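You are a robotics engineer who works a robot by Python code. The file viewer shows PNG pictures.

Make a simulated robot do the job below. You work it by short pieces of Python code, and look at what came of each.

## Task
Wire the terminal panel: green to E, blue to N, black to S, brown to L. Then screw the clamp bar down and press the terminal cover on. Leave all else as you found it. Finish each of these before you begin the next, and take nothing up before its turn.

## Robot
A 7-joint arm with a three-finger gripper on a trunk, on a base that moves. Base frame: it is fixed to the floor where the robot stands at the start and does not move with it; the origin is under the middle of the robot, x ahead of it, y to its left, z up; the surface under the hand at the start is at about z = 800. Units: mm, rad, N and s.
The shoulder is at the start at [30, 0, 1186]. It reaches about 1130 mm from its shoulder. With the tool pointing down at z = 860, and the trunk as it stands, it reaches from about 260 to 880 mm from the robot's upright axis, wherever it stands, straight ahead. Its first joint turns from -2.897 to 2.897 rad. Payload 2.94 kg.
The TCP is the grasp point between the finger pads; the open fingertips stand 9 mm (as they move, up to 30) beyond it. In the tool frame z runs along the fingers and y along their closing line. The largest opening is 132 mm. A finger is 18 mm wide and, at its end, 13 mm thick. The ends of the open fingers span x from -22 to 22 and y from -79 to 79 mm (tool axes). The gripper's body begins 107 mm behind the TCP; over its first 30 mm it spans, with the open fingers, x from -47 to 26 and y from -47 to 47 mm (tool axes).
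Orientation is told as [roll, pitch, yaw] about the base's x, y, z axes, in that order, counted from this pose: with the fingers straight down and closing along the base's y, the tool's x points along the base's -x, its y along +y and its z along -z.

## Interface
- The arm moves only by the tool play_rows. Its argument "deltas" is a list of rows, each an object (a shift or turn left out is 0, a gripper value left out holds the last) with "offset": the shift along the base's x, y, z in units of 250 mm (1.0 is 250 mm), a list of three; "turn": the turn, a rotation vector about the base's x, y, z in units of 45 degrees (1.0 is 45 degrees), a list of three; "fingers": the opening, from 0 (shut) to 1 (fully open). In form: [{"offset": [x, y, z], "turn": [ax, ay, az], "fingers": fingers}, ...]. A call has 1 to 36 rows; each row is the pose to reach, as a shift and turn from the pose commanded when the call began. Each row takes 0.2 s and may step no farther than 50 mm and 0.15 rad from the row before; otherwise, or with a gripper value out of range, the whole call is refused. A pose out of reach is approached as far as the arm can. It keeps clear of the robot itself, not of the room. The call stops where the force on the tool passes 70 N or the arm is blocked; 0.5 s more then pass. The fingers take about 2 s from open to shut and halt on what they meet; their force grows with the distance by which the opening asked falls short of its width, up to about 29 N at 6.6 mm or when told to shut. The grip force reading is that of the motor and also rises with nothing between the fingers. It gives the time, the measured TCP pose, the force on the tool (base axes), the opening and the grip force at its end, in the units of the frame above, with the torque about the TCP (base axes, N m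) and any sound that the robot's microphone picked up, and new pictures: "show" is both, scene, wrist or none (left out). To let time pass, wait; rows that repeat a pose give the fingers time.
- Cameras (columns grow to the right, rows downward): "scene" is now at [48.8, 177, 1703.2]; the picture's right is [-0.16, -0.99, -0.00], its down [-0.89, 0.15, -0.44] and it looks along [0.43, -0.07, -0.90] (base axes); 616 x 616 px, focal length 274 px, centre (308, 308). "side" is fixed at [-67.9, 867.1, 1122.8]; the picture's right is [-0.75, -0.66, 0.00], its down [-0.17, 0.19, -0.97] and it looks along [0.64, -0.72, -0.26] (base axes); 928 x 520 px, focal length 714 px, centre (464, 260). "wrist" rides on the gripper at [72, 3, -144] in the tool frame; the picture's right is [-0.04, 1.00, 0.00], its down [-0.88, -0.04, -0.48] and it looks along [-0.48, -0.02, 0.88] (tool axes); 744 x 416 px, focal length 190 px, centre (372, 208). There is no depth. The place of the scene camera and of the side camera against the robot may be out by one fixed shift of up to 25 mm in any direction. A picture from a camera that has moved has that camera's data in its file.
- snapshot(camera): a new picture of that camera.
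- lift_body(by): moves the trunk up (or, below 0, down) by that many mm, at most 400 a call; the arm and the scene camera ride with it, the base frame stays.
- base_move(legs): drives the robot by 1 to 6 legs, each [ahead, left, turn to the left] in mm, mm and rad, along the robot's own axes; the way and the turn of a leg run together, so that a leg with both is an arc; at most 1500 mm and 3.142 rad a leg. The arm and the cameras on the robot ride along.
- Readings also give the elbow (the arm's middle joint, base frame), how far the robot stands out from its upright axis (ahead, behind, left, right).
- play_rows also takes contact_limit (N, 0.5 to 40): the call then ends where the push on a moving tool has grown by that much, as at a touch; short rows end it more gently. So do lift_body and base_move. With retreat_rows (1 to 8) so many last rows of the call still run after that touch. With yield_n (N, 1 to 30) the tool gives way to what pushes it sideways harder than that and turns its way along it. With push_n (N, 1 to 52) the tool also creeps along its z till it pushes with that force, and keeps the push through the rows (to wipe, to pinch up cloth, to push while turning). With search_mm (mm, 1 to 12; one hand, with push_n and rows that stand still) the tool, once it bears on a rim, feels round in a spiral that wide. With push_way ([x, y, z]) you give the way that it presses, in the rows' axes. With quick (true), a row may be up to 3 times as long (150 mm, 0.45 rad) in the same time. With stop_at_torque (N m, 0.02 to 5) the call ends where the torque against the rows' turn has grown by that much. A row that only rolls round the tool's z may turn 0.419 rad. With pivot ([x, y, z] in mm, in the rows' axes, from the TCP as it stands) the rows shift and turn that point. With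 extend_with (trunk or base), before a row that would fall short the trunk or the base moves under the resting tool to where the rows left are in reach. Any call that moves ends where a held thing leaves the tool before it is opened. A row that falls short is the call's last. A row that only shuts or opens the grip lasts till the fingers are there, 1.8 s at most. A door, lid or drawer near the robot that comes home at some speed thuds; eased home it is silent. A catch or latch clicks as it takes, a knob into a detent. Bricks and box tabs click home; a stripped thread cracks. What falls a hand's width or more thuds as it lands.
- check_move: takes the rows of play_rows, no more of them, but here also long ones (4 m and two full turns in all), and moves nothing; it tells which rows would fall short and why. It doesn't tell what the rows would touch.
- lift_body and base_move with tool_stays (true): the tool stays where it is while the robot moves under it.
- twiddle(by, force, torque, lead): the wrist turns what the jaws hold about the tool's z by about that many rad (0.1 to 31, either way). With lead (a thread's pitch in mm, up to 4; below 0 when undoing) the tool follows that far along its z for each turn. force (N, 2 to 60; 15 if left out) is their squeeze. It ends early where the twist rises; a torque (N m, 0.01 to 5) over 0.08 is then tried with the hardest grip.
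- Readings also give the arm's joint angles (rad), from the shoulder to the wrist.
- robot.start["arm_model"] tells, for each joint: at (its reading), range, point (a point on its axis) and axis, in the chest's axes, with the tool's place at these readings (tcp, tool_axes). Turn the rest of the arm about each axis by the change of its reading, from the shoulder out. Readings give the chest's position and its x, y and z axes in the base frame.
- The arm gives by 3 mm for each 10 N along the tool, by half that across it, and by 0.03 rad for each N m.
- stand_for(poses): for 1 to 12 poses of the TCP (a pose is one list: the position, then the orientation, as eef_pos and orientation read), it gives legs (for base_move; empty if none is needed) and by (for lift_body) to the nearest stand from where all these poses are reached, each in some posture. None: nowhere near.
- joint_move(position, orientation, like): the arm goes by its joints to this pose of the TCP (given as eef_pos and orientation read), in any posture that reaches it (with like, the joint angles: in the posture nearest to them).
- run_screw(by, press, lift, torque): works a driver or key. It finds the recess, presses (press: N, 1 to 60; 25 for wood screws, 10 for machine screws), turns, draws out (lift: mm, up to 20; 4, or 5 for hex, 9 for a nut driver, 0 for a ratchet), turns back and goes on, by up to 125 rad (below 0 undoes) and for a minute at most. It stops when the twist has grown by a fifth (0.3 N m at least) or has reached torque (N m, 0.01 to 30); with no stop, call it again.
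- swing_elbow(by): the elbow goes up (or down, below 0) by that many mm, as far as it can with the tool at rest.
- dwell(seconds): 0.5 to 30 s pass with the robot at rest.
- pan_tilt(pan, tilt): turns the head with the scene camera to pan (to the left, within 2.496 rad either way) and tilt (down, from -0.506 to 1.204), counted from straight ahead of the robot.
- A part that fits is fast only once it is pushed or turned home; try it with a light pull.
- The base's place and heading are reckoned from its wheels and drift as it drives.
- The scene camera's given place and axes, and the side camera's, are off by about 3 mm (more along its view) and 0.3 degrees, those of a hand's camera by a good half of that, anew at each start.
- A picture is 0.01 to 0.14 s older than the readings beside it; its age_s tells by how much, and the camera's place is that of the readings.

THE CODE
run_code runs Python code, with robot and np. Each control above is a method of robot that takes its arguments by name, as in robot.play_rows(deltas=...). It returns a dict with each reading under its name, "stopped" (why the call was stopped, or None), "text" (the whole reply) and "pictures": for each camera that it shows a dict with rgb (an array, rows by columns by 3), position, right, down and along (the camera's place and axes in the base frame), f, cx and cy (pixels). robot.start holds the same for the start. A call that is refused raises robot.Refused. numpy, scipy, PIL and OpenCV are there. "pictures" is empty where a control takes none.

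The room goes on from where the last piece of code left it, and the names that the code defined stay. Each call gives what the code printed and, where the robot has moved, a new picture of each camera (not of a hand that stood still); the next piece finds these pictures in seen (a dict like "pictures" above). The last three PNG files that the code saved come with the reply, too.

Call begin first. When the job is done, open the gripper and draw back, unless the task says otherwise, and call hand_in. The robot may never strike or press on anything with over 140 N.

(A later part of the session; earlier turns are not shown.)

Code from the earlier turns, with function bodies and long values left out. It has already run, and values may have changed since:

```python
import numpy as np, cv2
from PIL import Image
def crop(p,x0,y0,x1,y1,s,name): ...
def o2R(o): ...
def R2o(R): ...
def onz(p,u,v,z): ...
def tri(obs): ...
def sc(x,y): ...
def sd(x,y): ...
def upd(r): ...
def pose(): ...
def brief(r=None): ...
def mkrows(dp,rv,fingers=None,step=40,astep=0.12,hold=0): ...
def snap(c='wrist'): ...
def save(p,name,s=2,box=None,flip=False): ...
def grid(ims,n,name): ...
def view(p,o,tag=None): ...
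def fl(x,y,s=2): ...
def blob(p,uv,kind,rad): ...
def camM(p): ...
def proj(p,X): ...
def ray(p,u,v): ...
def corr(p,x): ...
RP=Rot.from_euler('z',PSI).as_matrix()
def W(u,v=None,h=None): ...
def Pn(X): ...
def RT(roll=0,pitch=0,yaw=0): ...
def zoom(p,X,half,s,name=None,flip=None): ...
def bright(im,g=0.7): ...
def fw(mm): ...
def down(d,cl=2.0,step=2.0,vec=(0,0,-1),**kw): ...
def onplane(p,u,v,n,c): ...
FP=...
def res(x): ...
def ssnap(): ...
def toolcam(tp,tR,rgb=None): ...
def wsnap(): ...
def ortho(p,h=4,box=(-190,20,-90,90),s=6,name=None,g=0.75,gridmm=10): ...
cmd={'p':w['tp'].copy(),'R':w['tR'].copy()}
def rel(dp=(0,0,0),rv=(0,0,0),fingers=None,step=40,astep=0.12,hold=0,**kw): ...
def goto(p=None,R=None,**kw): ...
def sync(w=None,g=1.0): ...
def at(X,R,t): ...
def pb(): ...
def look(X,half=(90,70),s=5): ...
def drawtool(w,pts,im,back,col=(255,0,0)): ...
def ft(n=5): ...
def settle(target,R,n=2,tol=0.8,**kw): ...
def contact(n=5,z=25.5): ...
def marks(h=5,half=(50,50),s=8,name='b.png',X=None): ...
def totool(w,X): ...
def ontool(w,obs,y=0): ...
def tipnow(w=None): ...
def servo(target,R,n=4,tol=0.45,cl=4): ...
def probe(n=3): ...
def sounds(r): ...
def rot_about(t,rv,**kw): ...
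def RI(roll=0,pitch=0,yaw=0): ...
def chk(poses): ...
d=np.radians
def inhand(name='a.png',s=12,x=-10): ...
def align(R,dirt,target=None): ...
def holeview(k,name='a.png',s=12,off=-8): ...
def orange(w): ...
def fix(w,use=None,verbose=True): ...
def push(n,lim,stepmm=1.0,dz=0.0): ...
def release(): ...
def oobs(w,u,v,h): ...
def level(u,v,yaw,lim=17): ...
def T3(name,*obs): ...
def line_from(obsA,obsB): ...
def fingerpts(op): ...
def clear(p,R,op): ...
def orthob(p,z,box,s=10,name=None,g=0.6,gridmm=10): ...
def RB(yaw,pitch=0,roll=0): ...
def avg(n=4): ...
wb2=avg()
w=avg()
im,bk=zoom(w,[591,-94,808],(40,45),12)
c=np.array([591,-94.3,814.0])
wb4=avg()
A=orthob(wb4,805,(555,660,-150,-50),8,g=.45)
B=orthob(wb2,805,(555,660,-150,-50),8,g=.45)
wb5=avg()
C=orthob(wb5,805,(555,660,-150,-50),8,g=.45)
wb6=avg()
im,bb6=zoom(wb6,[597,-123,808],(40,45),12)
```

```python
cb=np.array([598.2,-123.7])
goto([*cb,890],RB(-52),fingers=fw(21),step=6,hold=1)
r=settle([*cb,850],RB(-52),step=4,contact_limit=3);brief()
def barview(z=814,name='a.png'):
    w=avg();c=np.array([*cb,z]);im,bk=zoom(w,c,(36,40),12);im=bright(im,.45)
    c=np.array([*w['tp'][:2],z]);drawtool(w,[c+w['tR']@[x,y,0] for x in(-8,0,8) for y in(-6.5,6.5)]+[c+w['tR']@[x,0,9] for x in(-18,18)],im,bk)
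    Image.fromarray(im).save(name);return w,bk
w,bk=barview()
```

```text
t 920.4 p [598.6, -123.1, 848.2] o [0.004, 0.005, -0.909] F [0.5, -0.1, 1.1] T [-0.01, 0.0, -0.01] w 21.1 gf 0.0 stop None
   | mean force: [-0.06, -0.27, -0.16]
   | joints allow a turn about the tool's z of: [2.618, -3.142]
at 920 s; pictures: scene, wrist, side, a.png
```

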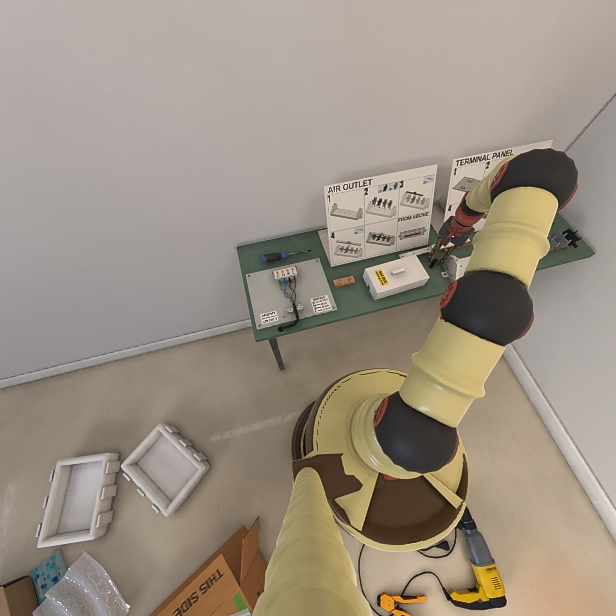

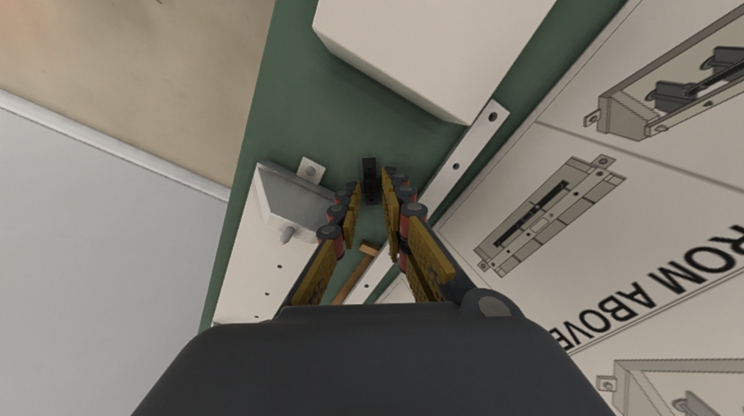

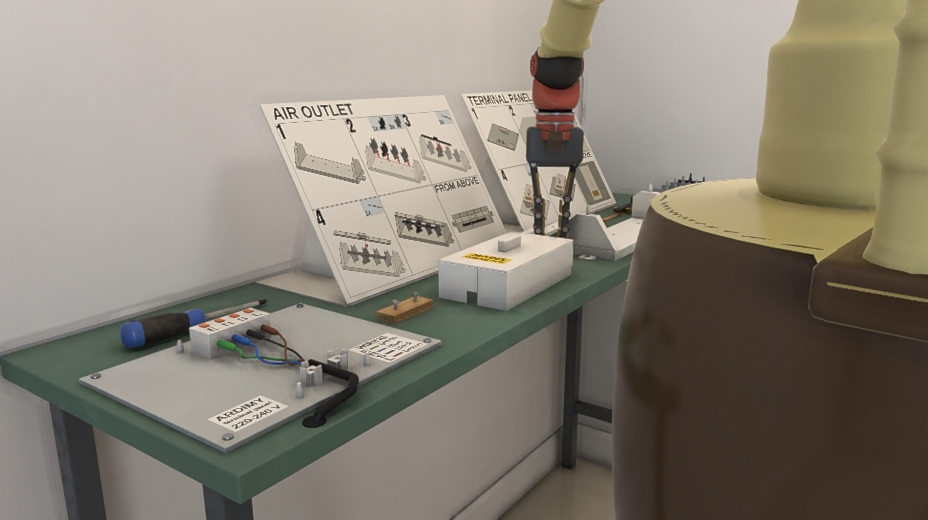

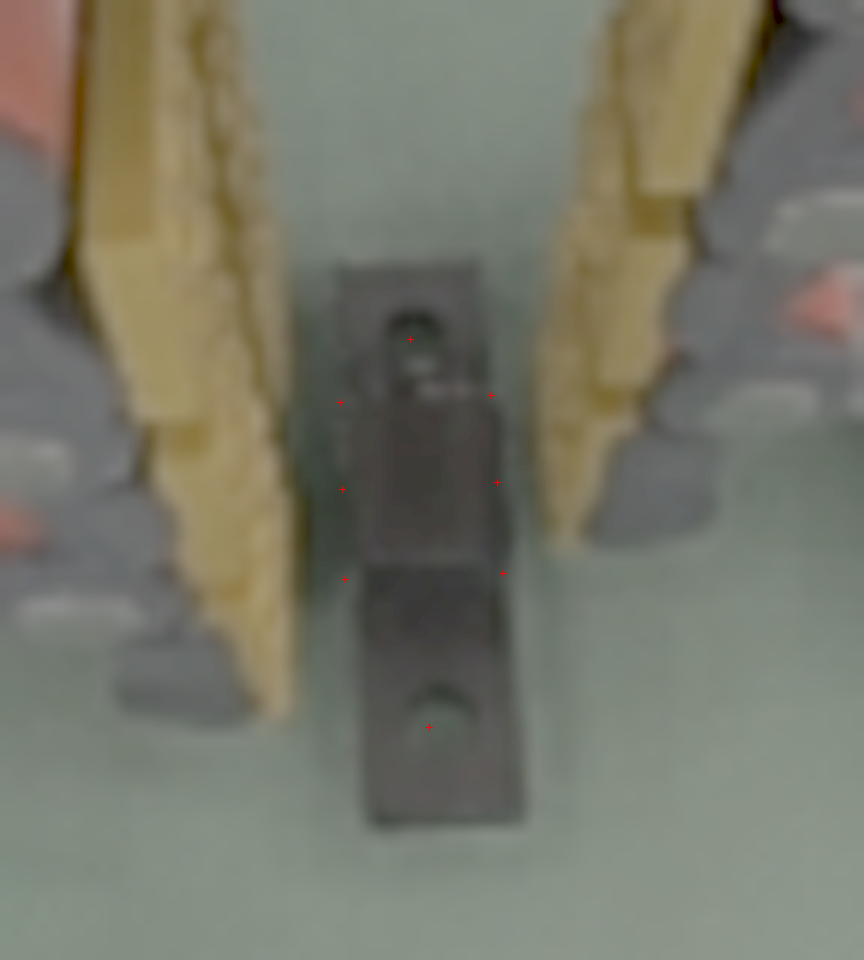

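```python
Rb=cmd['R']
r=rel(Rb@np.array([-0.4,-0.6,14]),step=2,contact_limit=3,hold=1);brief()
if not r['stopped']:
    r=rel((0,0,-14),step=1,contact_limit=3,hold=1);brief()
zt=pose()[0][2];print('touch z',zt)
r=rel((0,0,7.3),step=2,hold=3);brief()
w,bk=barview()
```

```text
t 922.4 p [599.4, -123.9, 835.1] o [0.004, 0.005, -0.909] F [0.4, 0.9, -0.6] T [-0.01, 0.01, -0.02] w 21.1 gf 0.0 stop None
   | joints allow a turn about the tool's z of: [2.618, -3.142]
t 924.3 p [598.7, -123.7, 829.3] o [0.004, 0.005, -0.909] F [-0.4, 0.5, -0.5] T [-0.03, 0.04, -0.01] w 21.1 gf 0.3 stop stopped in row 7: the force on the tool changed by as much as was asked; the commanded pose now lies on the row's line, as far along as the tool got
   | joints allow a turn about the tool's z of: [2.618, -3.142]
   | stopped in row 7: the force on the tool changed by as much as was asked; the commanded pose now lies on the row's line, as far along as the tool got
touch z 829.3
t 925.8 p [599.2, -123.9, 836.9] o [0.004, 0.005, -0.909] F [-0.4, -0.2, -0.6] T [-0.01, -0.01, -0.02] w 21.1 gf 0.0 stop None
   | mean force: [0.28, -0.3, 0.07]
   | joints allow a turn about the tool's z of: [2.618, -3.142]
at 926 s; pictures: scene, wrist, side, a.png
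```

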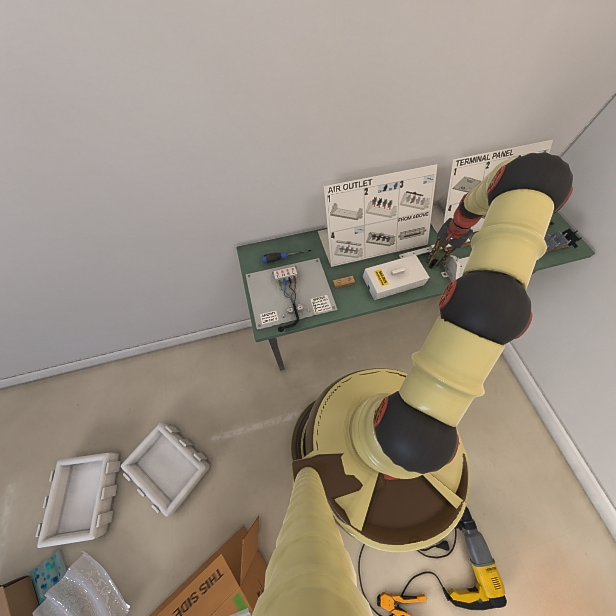

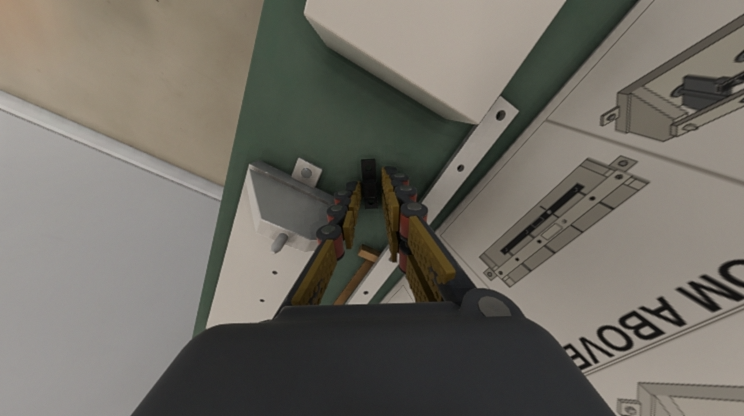

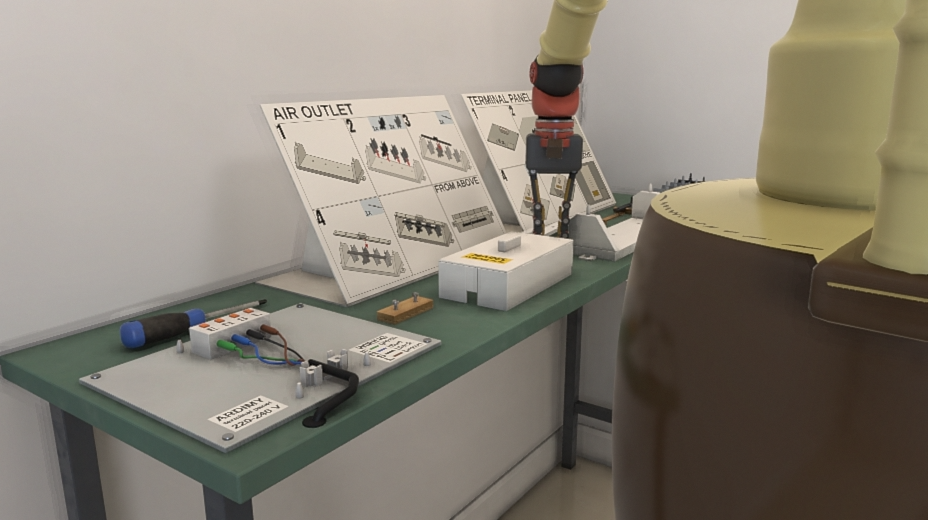

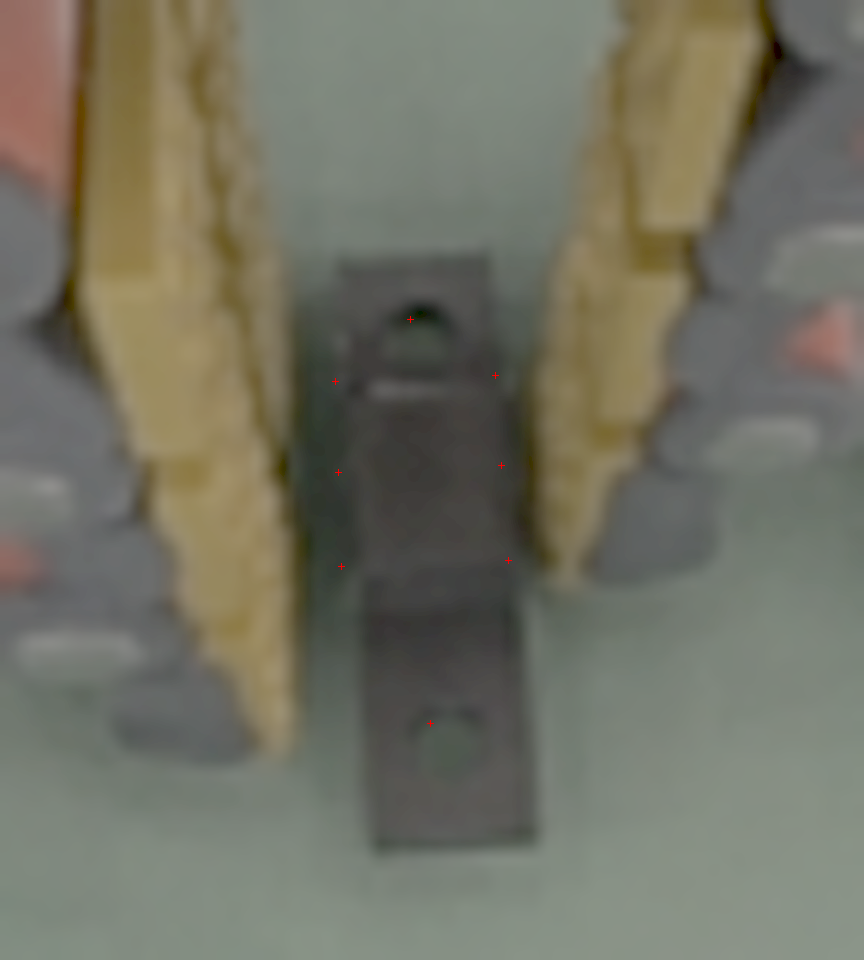

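```python
r=rel(Rb@np.array([0.7,-0.7,1.6]),step=1,hold=2);brief()
r=rel(fingers=0,hold=3);brief();sounds(r)
zg=pose()[0][2]
w,bk=barview(name='a.png')
r=rel((0,0,25),step=3,hold=1);brief();sounds(r)
w=avg();im,bk=zoom(w,w['tp']+w['tR']@[0,0,28],(36,40),12);im=bright(im,.45)
drawtool(w,[w['tp']+w['tR']@[x,0,28.5] for x in(-18,18)],im,bk);Image.fromarray(im).save('b.png')
```

```text
t 926.7 p [596.7, -123.1, 835.0] o [0.004, 0.005, -0.909] F [-0.6, -0.8, -1.1] T [-0.02, 0.0, -0.02] w 21.1 gf 0.0 stop None
   | mean force: [0.06, -0.12, 0.12]
   | joints allow a turn about the tool's z of: [2.618, -3.142]
t 928.5 p [598.8, -123.5, 835.8] o [0.003, 0.006, -0.907] F [0.9, -0.8, -0.1] T [0.01, -0.02, 0.01] w 13.8 gf 28.9 stop None
   | mean force: [-0.09, -0.05, 0.18]
   | joints allow a turn about the tool's z of: [2.618, -3.142]
t 930.7 p [597.5, -122.6, 859.5] o [0.003, 0.005, -0.907] F [0.4, -0.3, 0.9] T [-0.03, 0.02, 0.0] w 13.8 gf 28.9 stop None
   | joints allow a turn about the tool's z of: [2.618, -3.142]
at 931 s; pictures: scene, wrist, side, a.png, b.png
```

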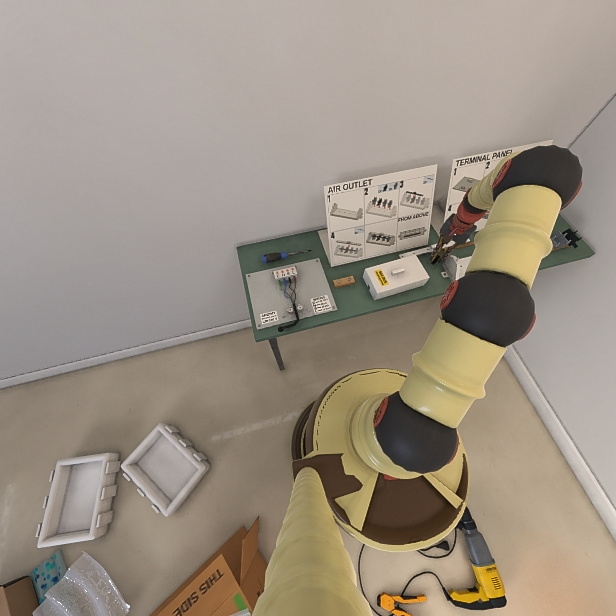

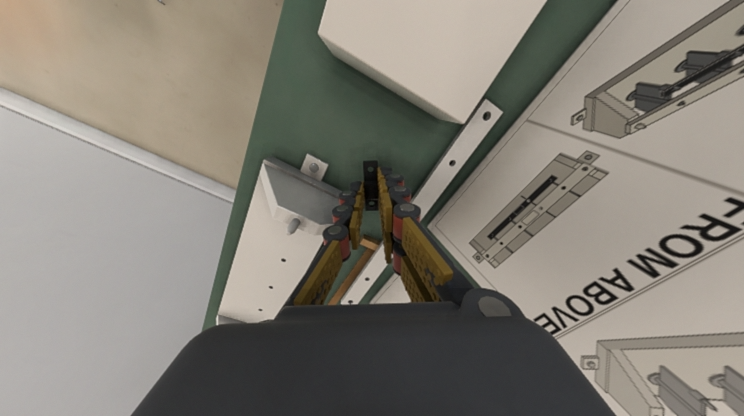

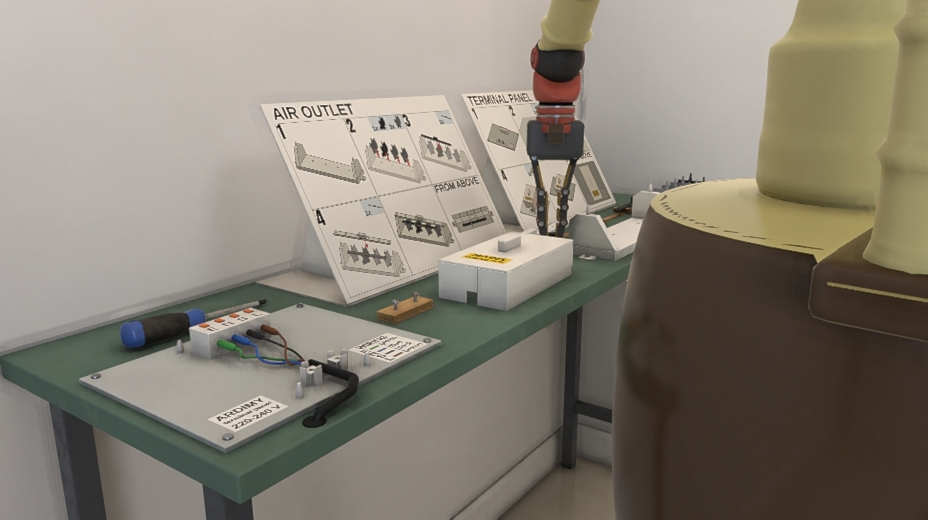

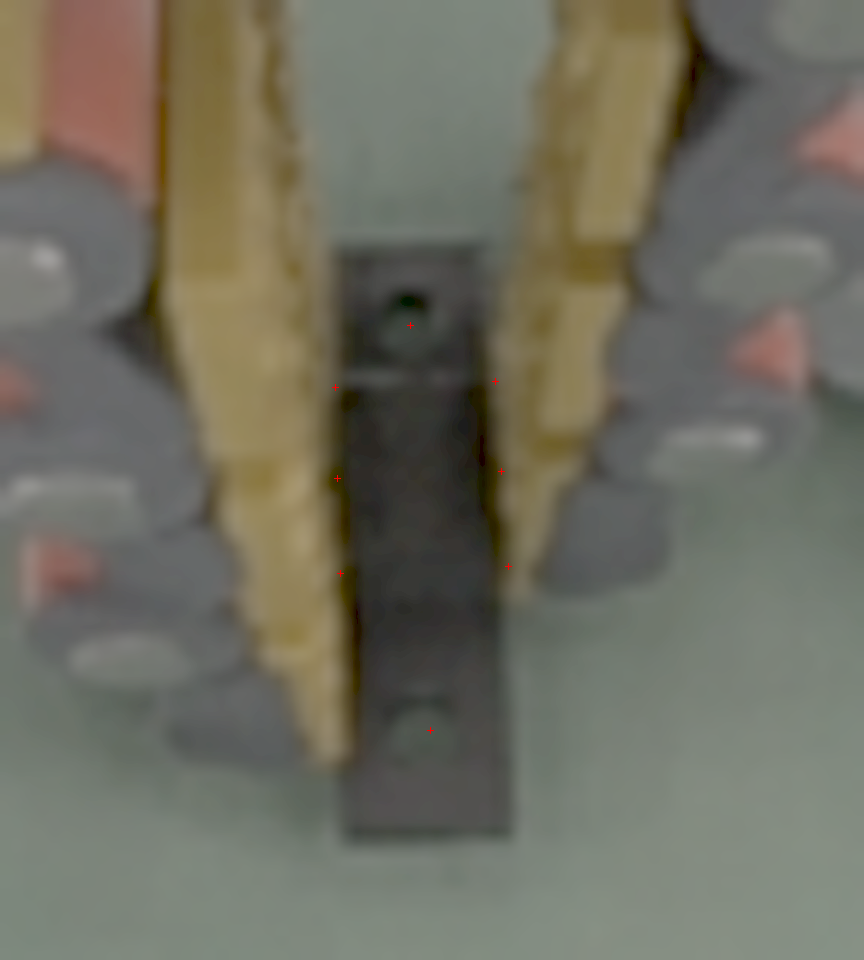

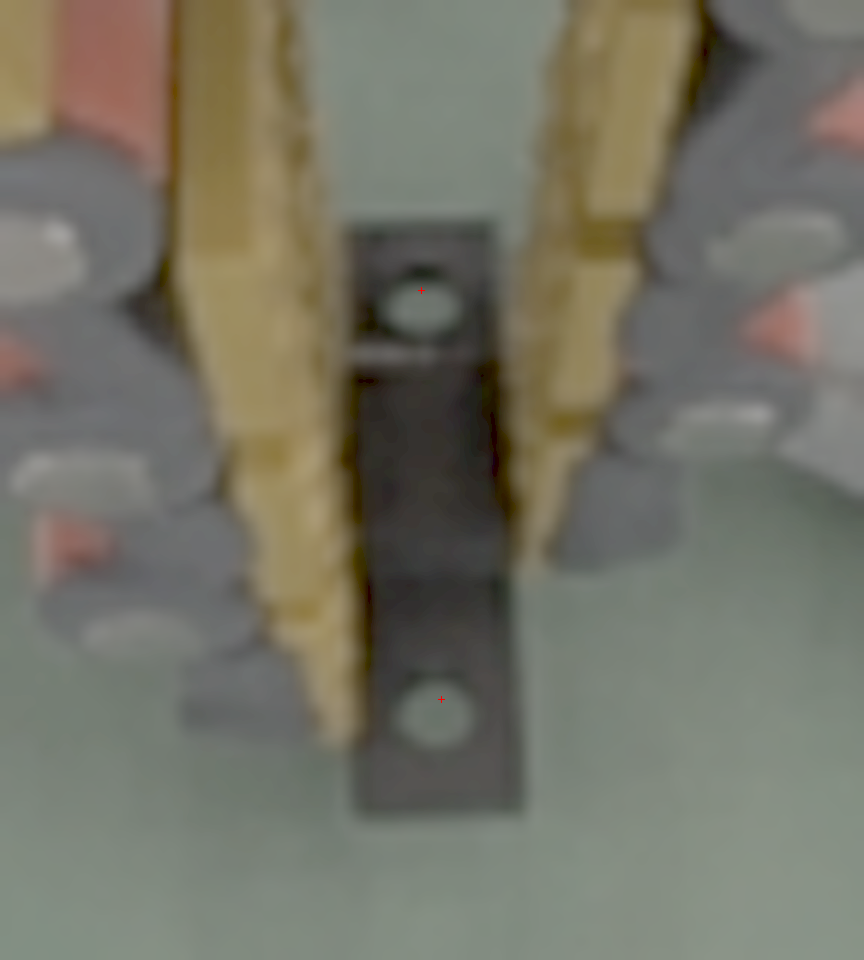

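```python
goto([598,-124,940],step=10)
Rp=RT(0,0,d(-90))
r=goto(W(-131.7,0,131),Rp,step=20);sounds(r)
r=settle(W(-131.7,0,66),Rp,step=6,contact_limit=4);pb()
def postview(name='a.png',zb=32.4):
    w=fix(avg());sv=ssnap();c=W(-131.7,0,15)
    im,bk=zoom(w,c,(36,42),11);im=bright(im,.55)
    drawtool(w,[W(FP['pL']),W(FP['pR'])],im,bk,col=(0,255,0))
    drawtool(w,[w['tp']+w['tR']@[x,0,zb-2] for x in(-18,18)],im,bk)
    im2,bs=zoom(sv,c+[0,0,6],(42,42),11)
    drawtool(sv,[w['tp']+w['tR']@[x,y,zb] for x in(-25.5,25.5) for y in(-6.7,6.7)],im2,bs)
    Image.fromarray(np.hstack([im,im2])).save(name);return w,bk,lambda x,y:bs(x-im.shape[1],y)
w,bk,bs_=postview()
```

```text
t 944.5 P [-131.04   -0.28   66.3 ] cmd [-132.21    0.38   65.36] rpy [ -0.34   0.06 -89.96] F [-0.29 -0.1  -0.13] T [-0.03, 0.01, 0.01] w 13.8 28.8 | None
fix ['bE', 'bN', 'bS', 'bL'] d [ 0.21  0.47 -0.14] [0.32 0.14 0.42] rms 0.32 tcp [-130.83    0.19   66.16]
at 945 s; pictures: scene, wrist, side, a.png
```

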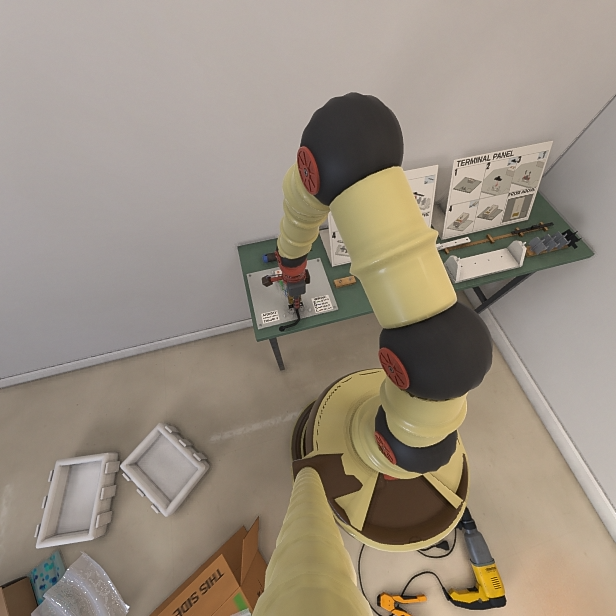

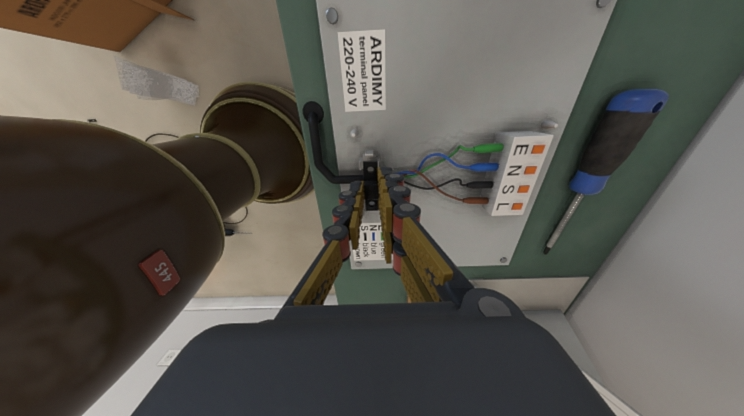

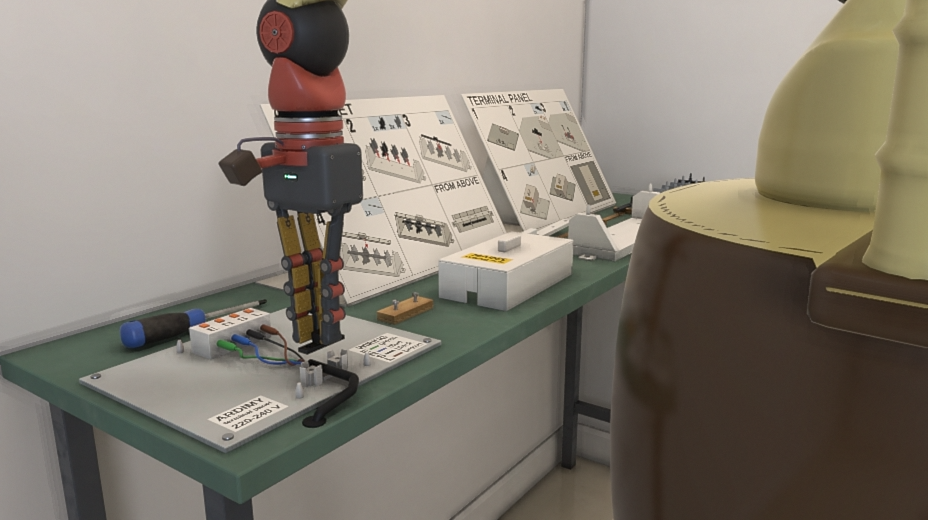

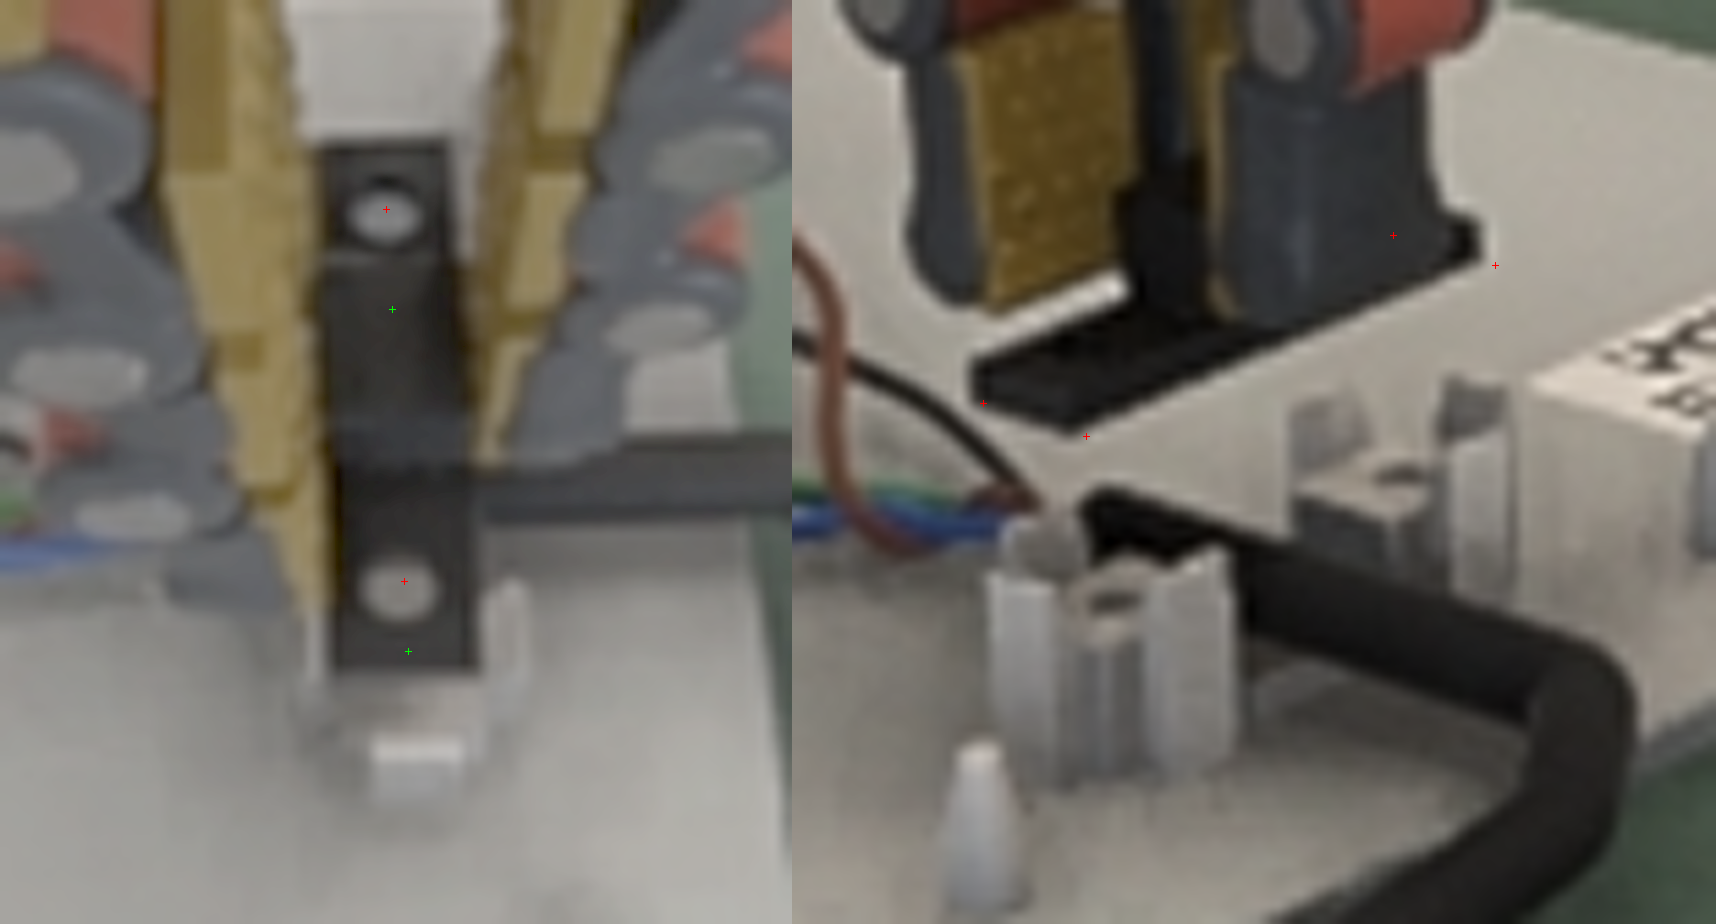

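```python
tip=np.array([0.5,0.25,32.4])
def servo3(target,n=4,tol=0.45,cl=4,tz=1.5):
    for i in range(n+1):
        w=fix(wsnap(),verbose=False);e=np.array(target,float)-tipnow(w)
        print('  tip',tipnow(w),'meas',tipnow(),w['n'])
        if (np.abs(e[:2]).max()<tol and abs(e[2])<tz) or i==n: return w
        r=rel(RP@e*(1 if np.linalg.norm(e)>4 else 0.8),step=2,hold=2,contact_limit=cl)
        if r['stopped']: pb();return w
servo3([-131.73,0.05,22.5])
w,bk,bs_=postview()
```

```text
tip [-130.8     0.74   33.78] meas [-130.98    0.25   33.9 ] 4
  tip [-132.46   -1.06   21.12] meas [-131.85   -1.26   21.2 ] 4
  tip [-132.58    0.52   23.04] meas [-133.02    0.33   22.5 ] 4
  tip [-131.24    1.3    22.02] meas [-131.34    0.35   22.  ] 4
  tip [-131.96    0.18   22.76] meas [-132.03   -0.48   22.8 ] 4
fix ['bE', 'bN', 'bS', 'bL'] d [ 0.06  0.67 -0.04] [-0.27  0.02  1.07] rms 0.39 tcp [-131.96   -0.31   55.16]
at 949 s; pictures: scene, wrist, side, a.png
```

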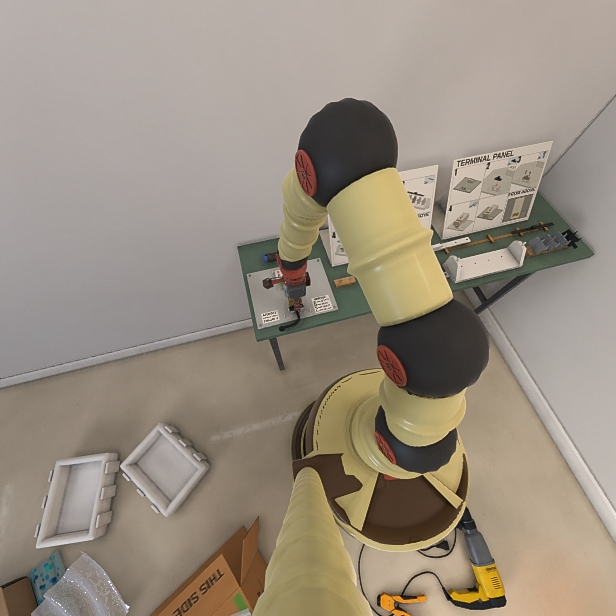

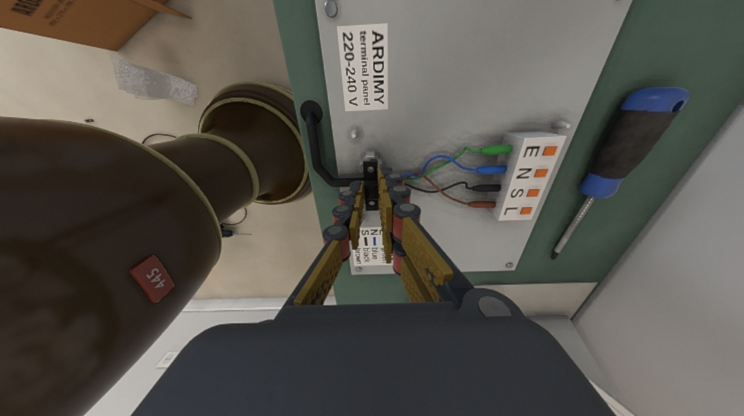

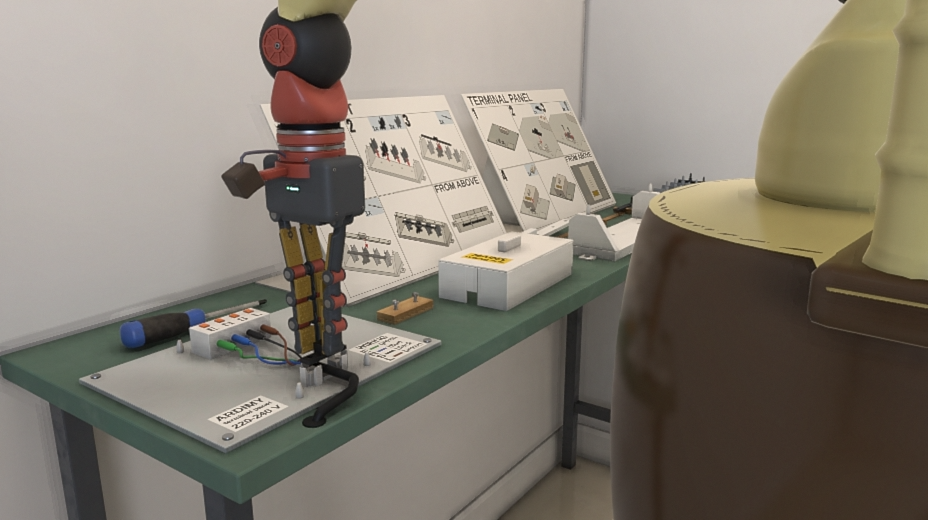

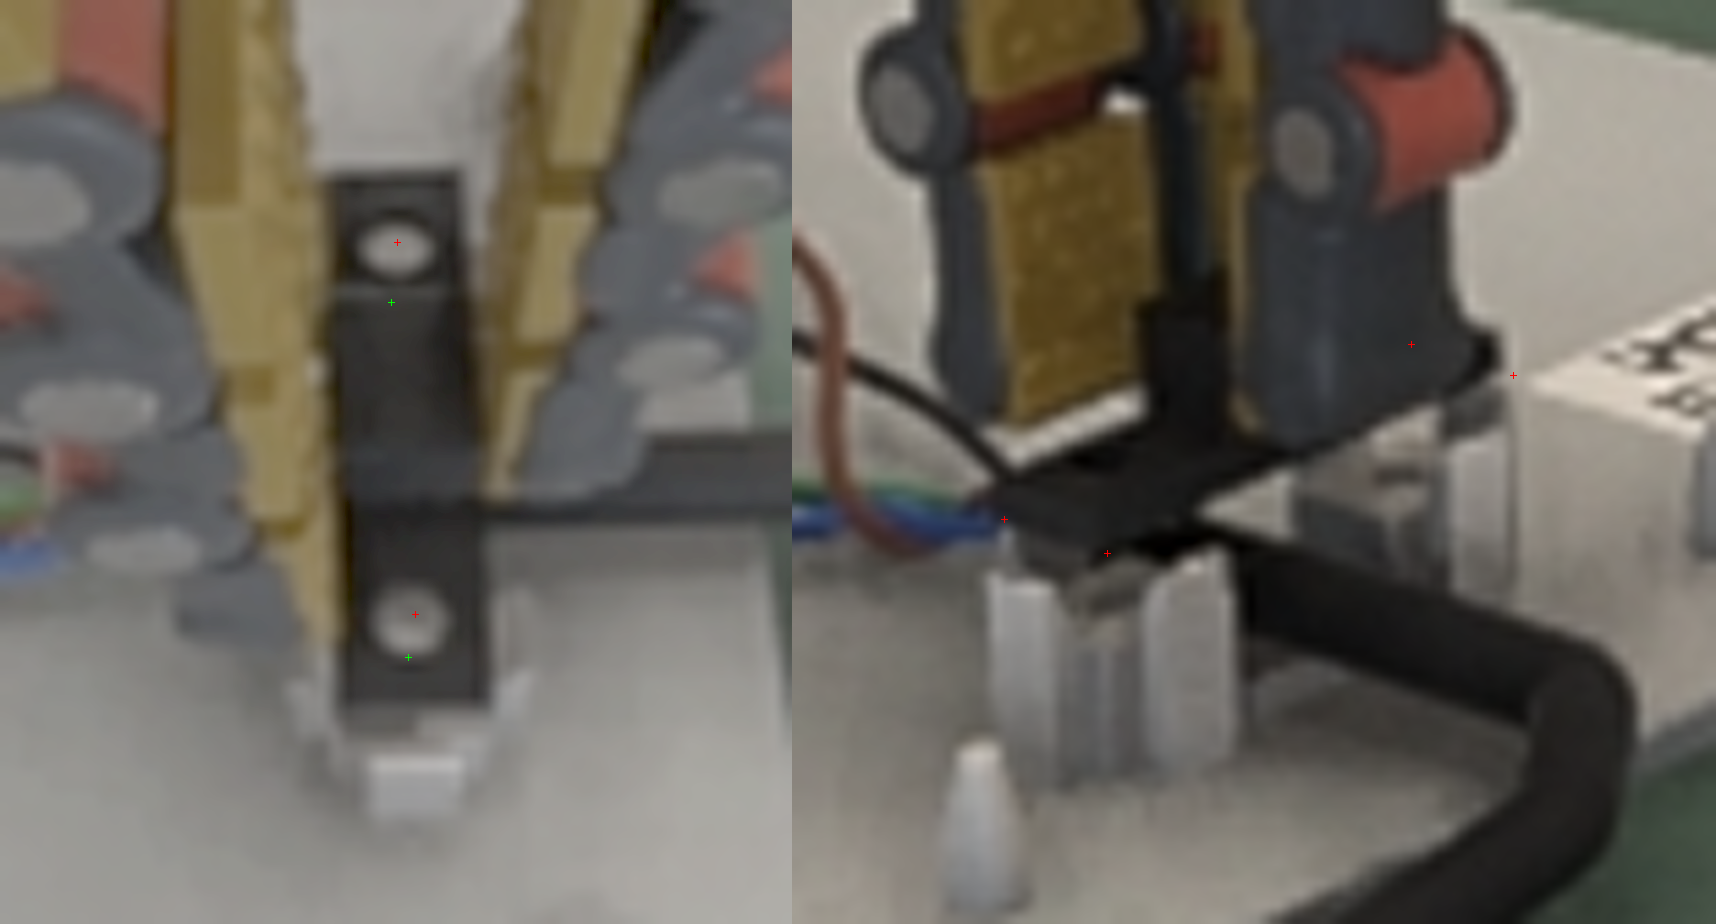

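```python
for i in range(12):
    r=rel((0,0,-1.2),hold=2);sounds(r)
    w=fix(wsnap(),verbose=False);Fm=np.array(r['mean force'])@RP
    print('tip',tipnow(w),'F',Fm,'T',np.array(r['torque'])@RP)
    if Fm[2]>4: break
contact(2)
w,bk,bs_=postview()
```

```text
tip [-131.39    0.14   20.96] F [ 0.09 -0.45 -0.1 ] T [-0.   -0.02  0.  ]
tip [-131.87    0.37   20.61] F [ 0.29 -0.18 -0.03] T [-0.03  0.04  0.03]
tip [-131.44    0.23   19.41] F [ 0.11 -0.01 -0.03] T [0.   0.   0.02]
tip [-131.76    0.38   17.31] F [-0.17  0.14 -0.11] T [-0.01 -0.04 -0.02]
tip [-132.2     0.5    16.84] F [-0.17 -0.27 -0.38] T [0.   0.   0.01]
tip [-131.28    0.13   15.1 ] F [ 0.32 -0.03  0.02] T [-0.01  0.01  0.01]
tip [-131.09    0.06   14.19] F [-0.16  0.17  0.57] T [-0.   -0.01  0.  ]
tip [-131.15    0.42   13.83] F [ 0.14 -0.16  1.31] T [ 0.03 -0.    0.02]
tip [-131.21    0.42   13.86] F [ 0.02 -0.45  4.23] T [ 0.08 -0.02  0.  ]
P [-131.56   -0.43   46.1 ] Ftool [-0.49 -0.21 -4.44] Ttool [-7.4  74.63 -0.53] contact x,y 19.6 2.8
fix ['bE', 'bN', 'bS', 'bL'] d [0.37 0.42 0.1 ] [-0.46 -0.22  1.14] rms 0.39 tcp [-131.18   -0.     46.2 ]
at 956 s; pictures: scene, wrist, side, a.png
```

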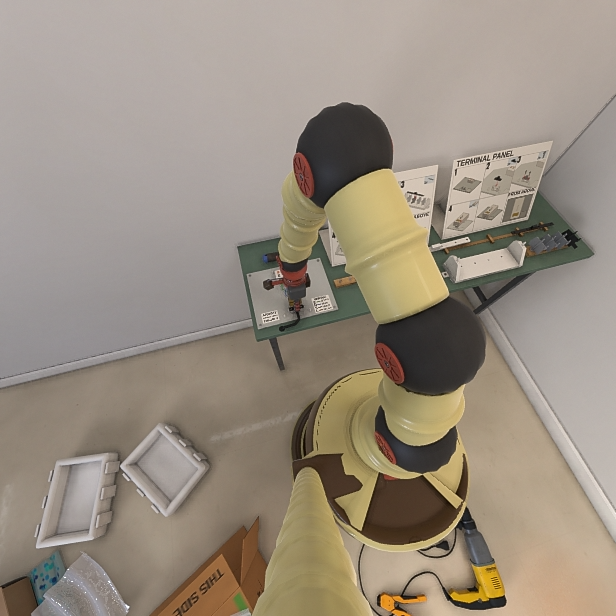

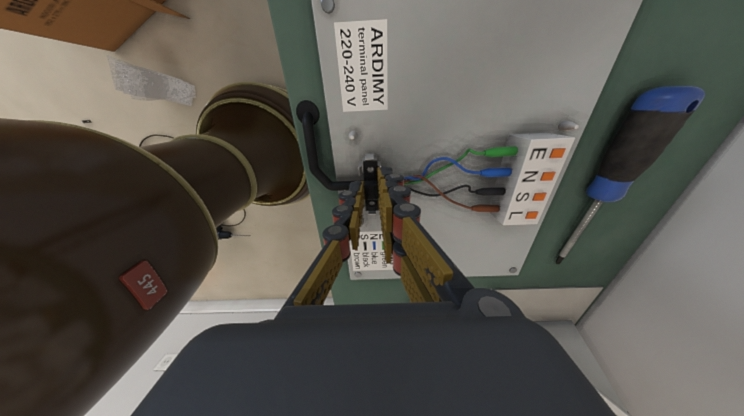

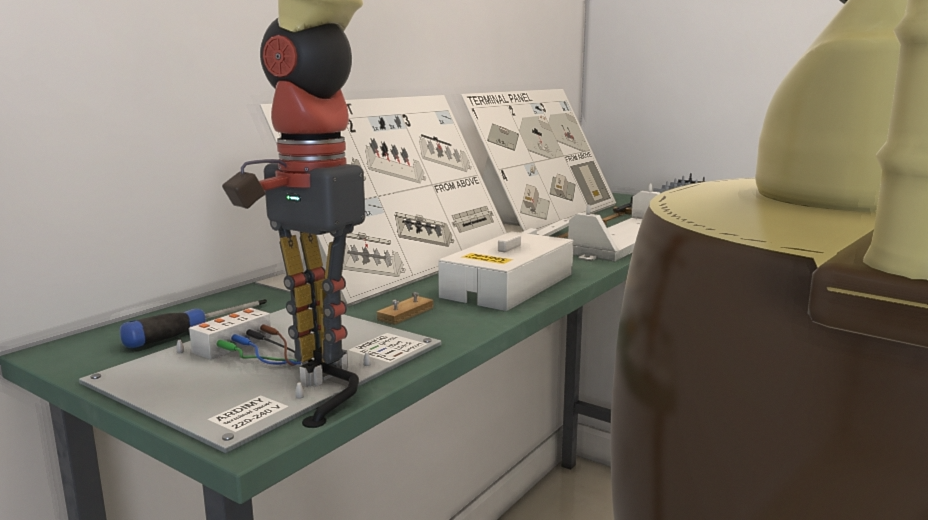

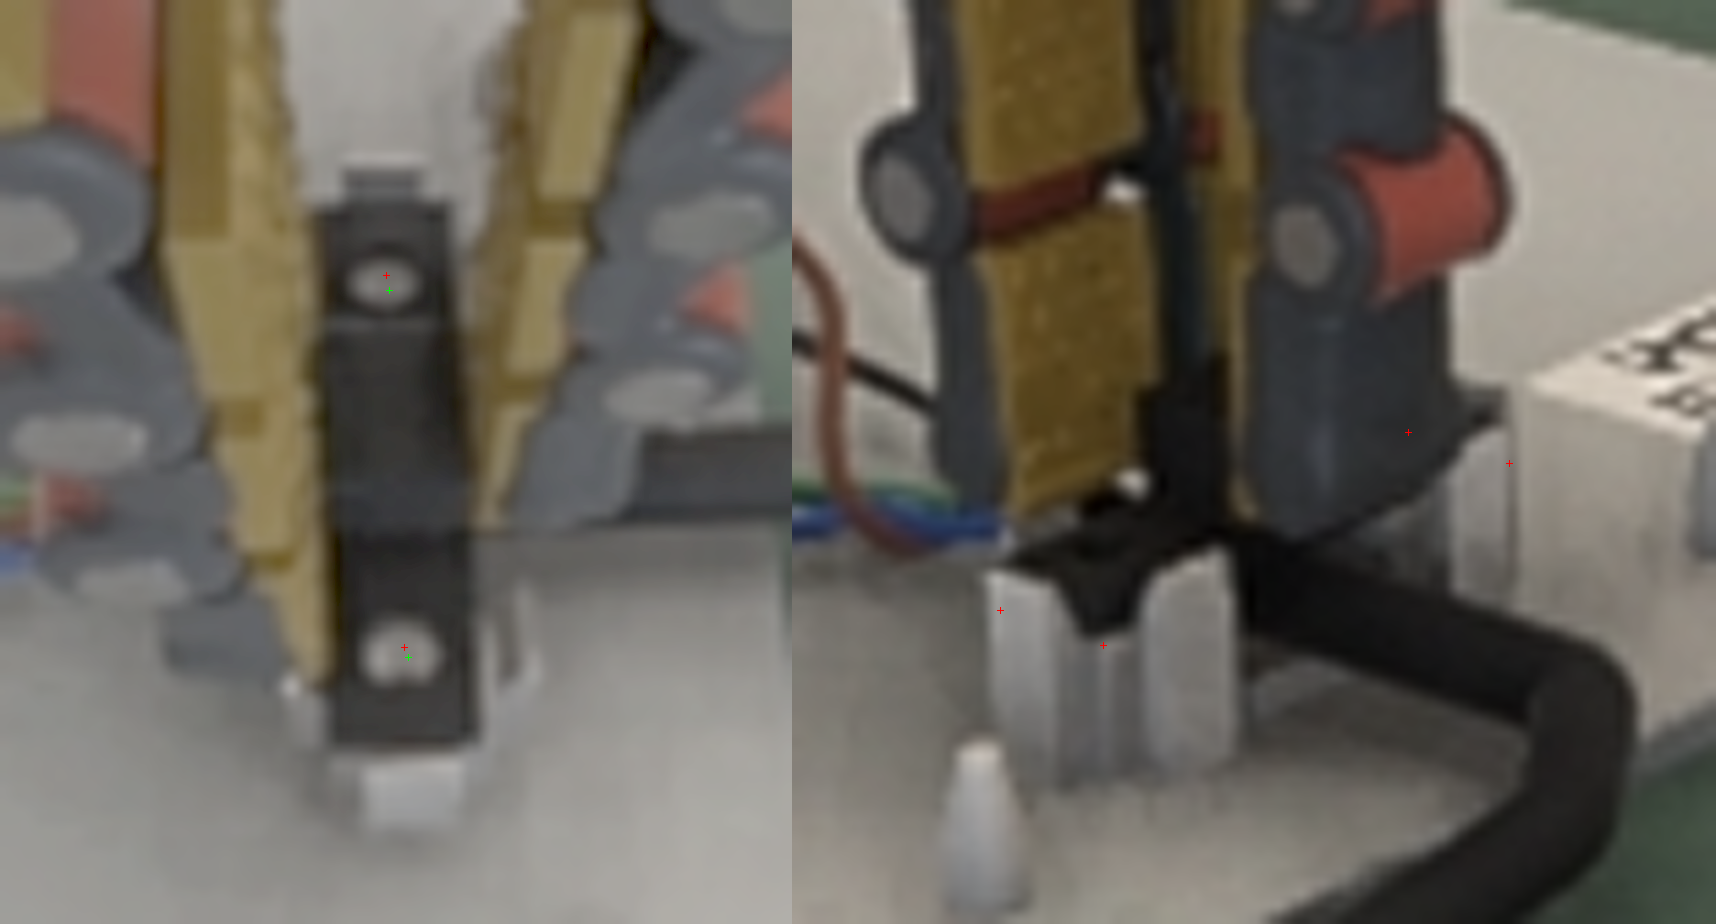

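```python
r=rel(RP@np.array([-0.4,-0.3,1.6]),hold=2);print(np.array(r['mean force'])@RP)
r=rel(fingers=fw(19),hold=3);sounds(r);pb()
r=rel((0,0,25),step=3,hold=1);sounds(r);pb()
goto(W(-60,0,75),RT(),step=10,hold=3);pb()
w=fix(avg());ortho(w,17,(-160,-100,-40,40),12,'a.png',g=.55)
sv=ssnap();im,_=zoom(sv,W(-132,0,15),(45,35),12,'b.png')
```

```text
[ 0.13 -0.16  0.42]
t 958.3 P [-132.22   -0.96   47.5 ] cmd [-132.68   -1.11   45.94] rpy [ -0.34  -0.17 -89.96] F [-0.02  0.16 -0.17] T [0.01, 0.01, 0.02] w 19.0 0.2 | None
t 960.5 P [-131.1     0.13   72.4 ] cmd [-132.68   -1.11   70.94] rpy [ -0.34  -0.17 -89.96] F [-0.58  0.26  0.  ] T [-0.03, -0.01, 0.02] w 19.0 0.1 | None
t 963.9 P [-60.51  -1.64  73.5 ] cmd [-60.  -0.  75.] rpy [-0.4   0.06 -0.29] F [-0.05 -0.1  -0.06] T [0.02, -0.04, -0.01] w 19.0 0.1 | None
fix ['bN', 'bS'] d [0.25 0.64 0.14] [ 0.33 -0.14  0.15] rms 0.43 tcp [-60.26  -0.99  73.64]
at 964 s; pictures: scene, wrist, side, a.png, b.png
```

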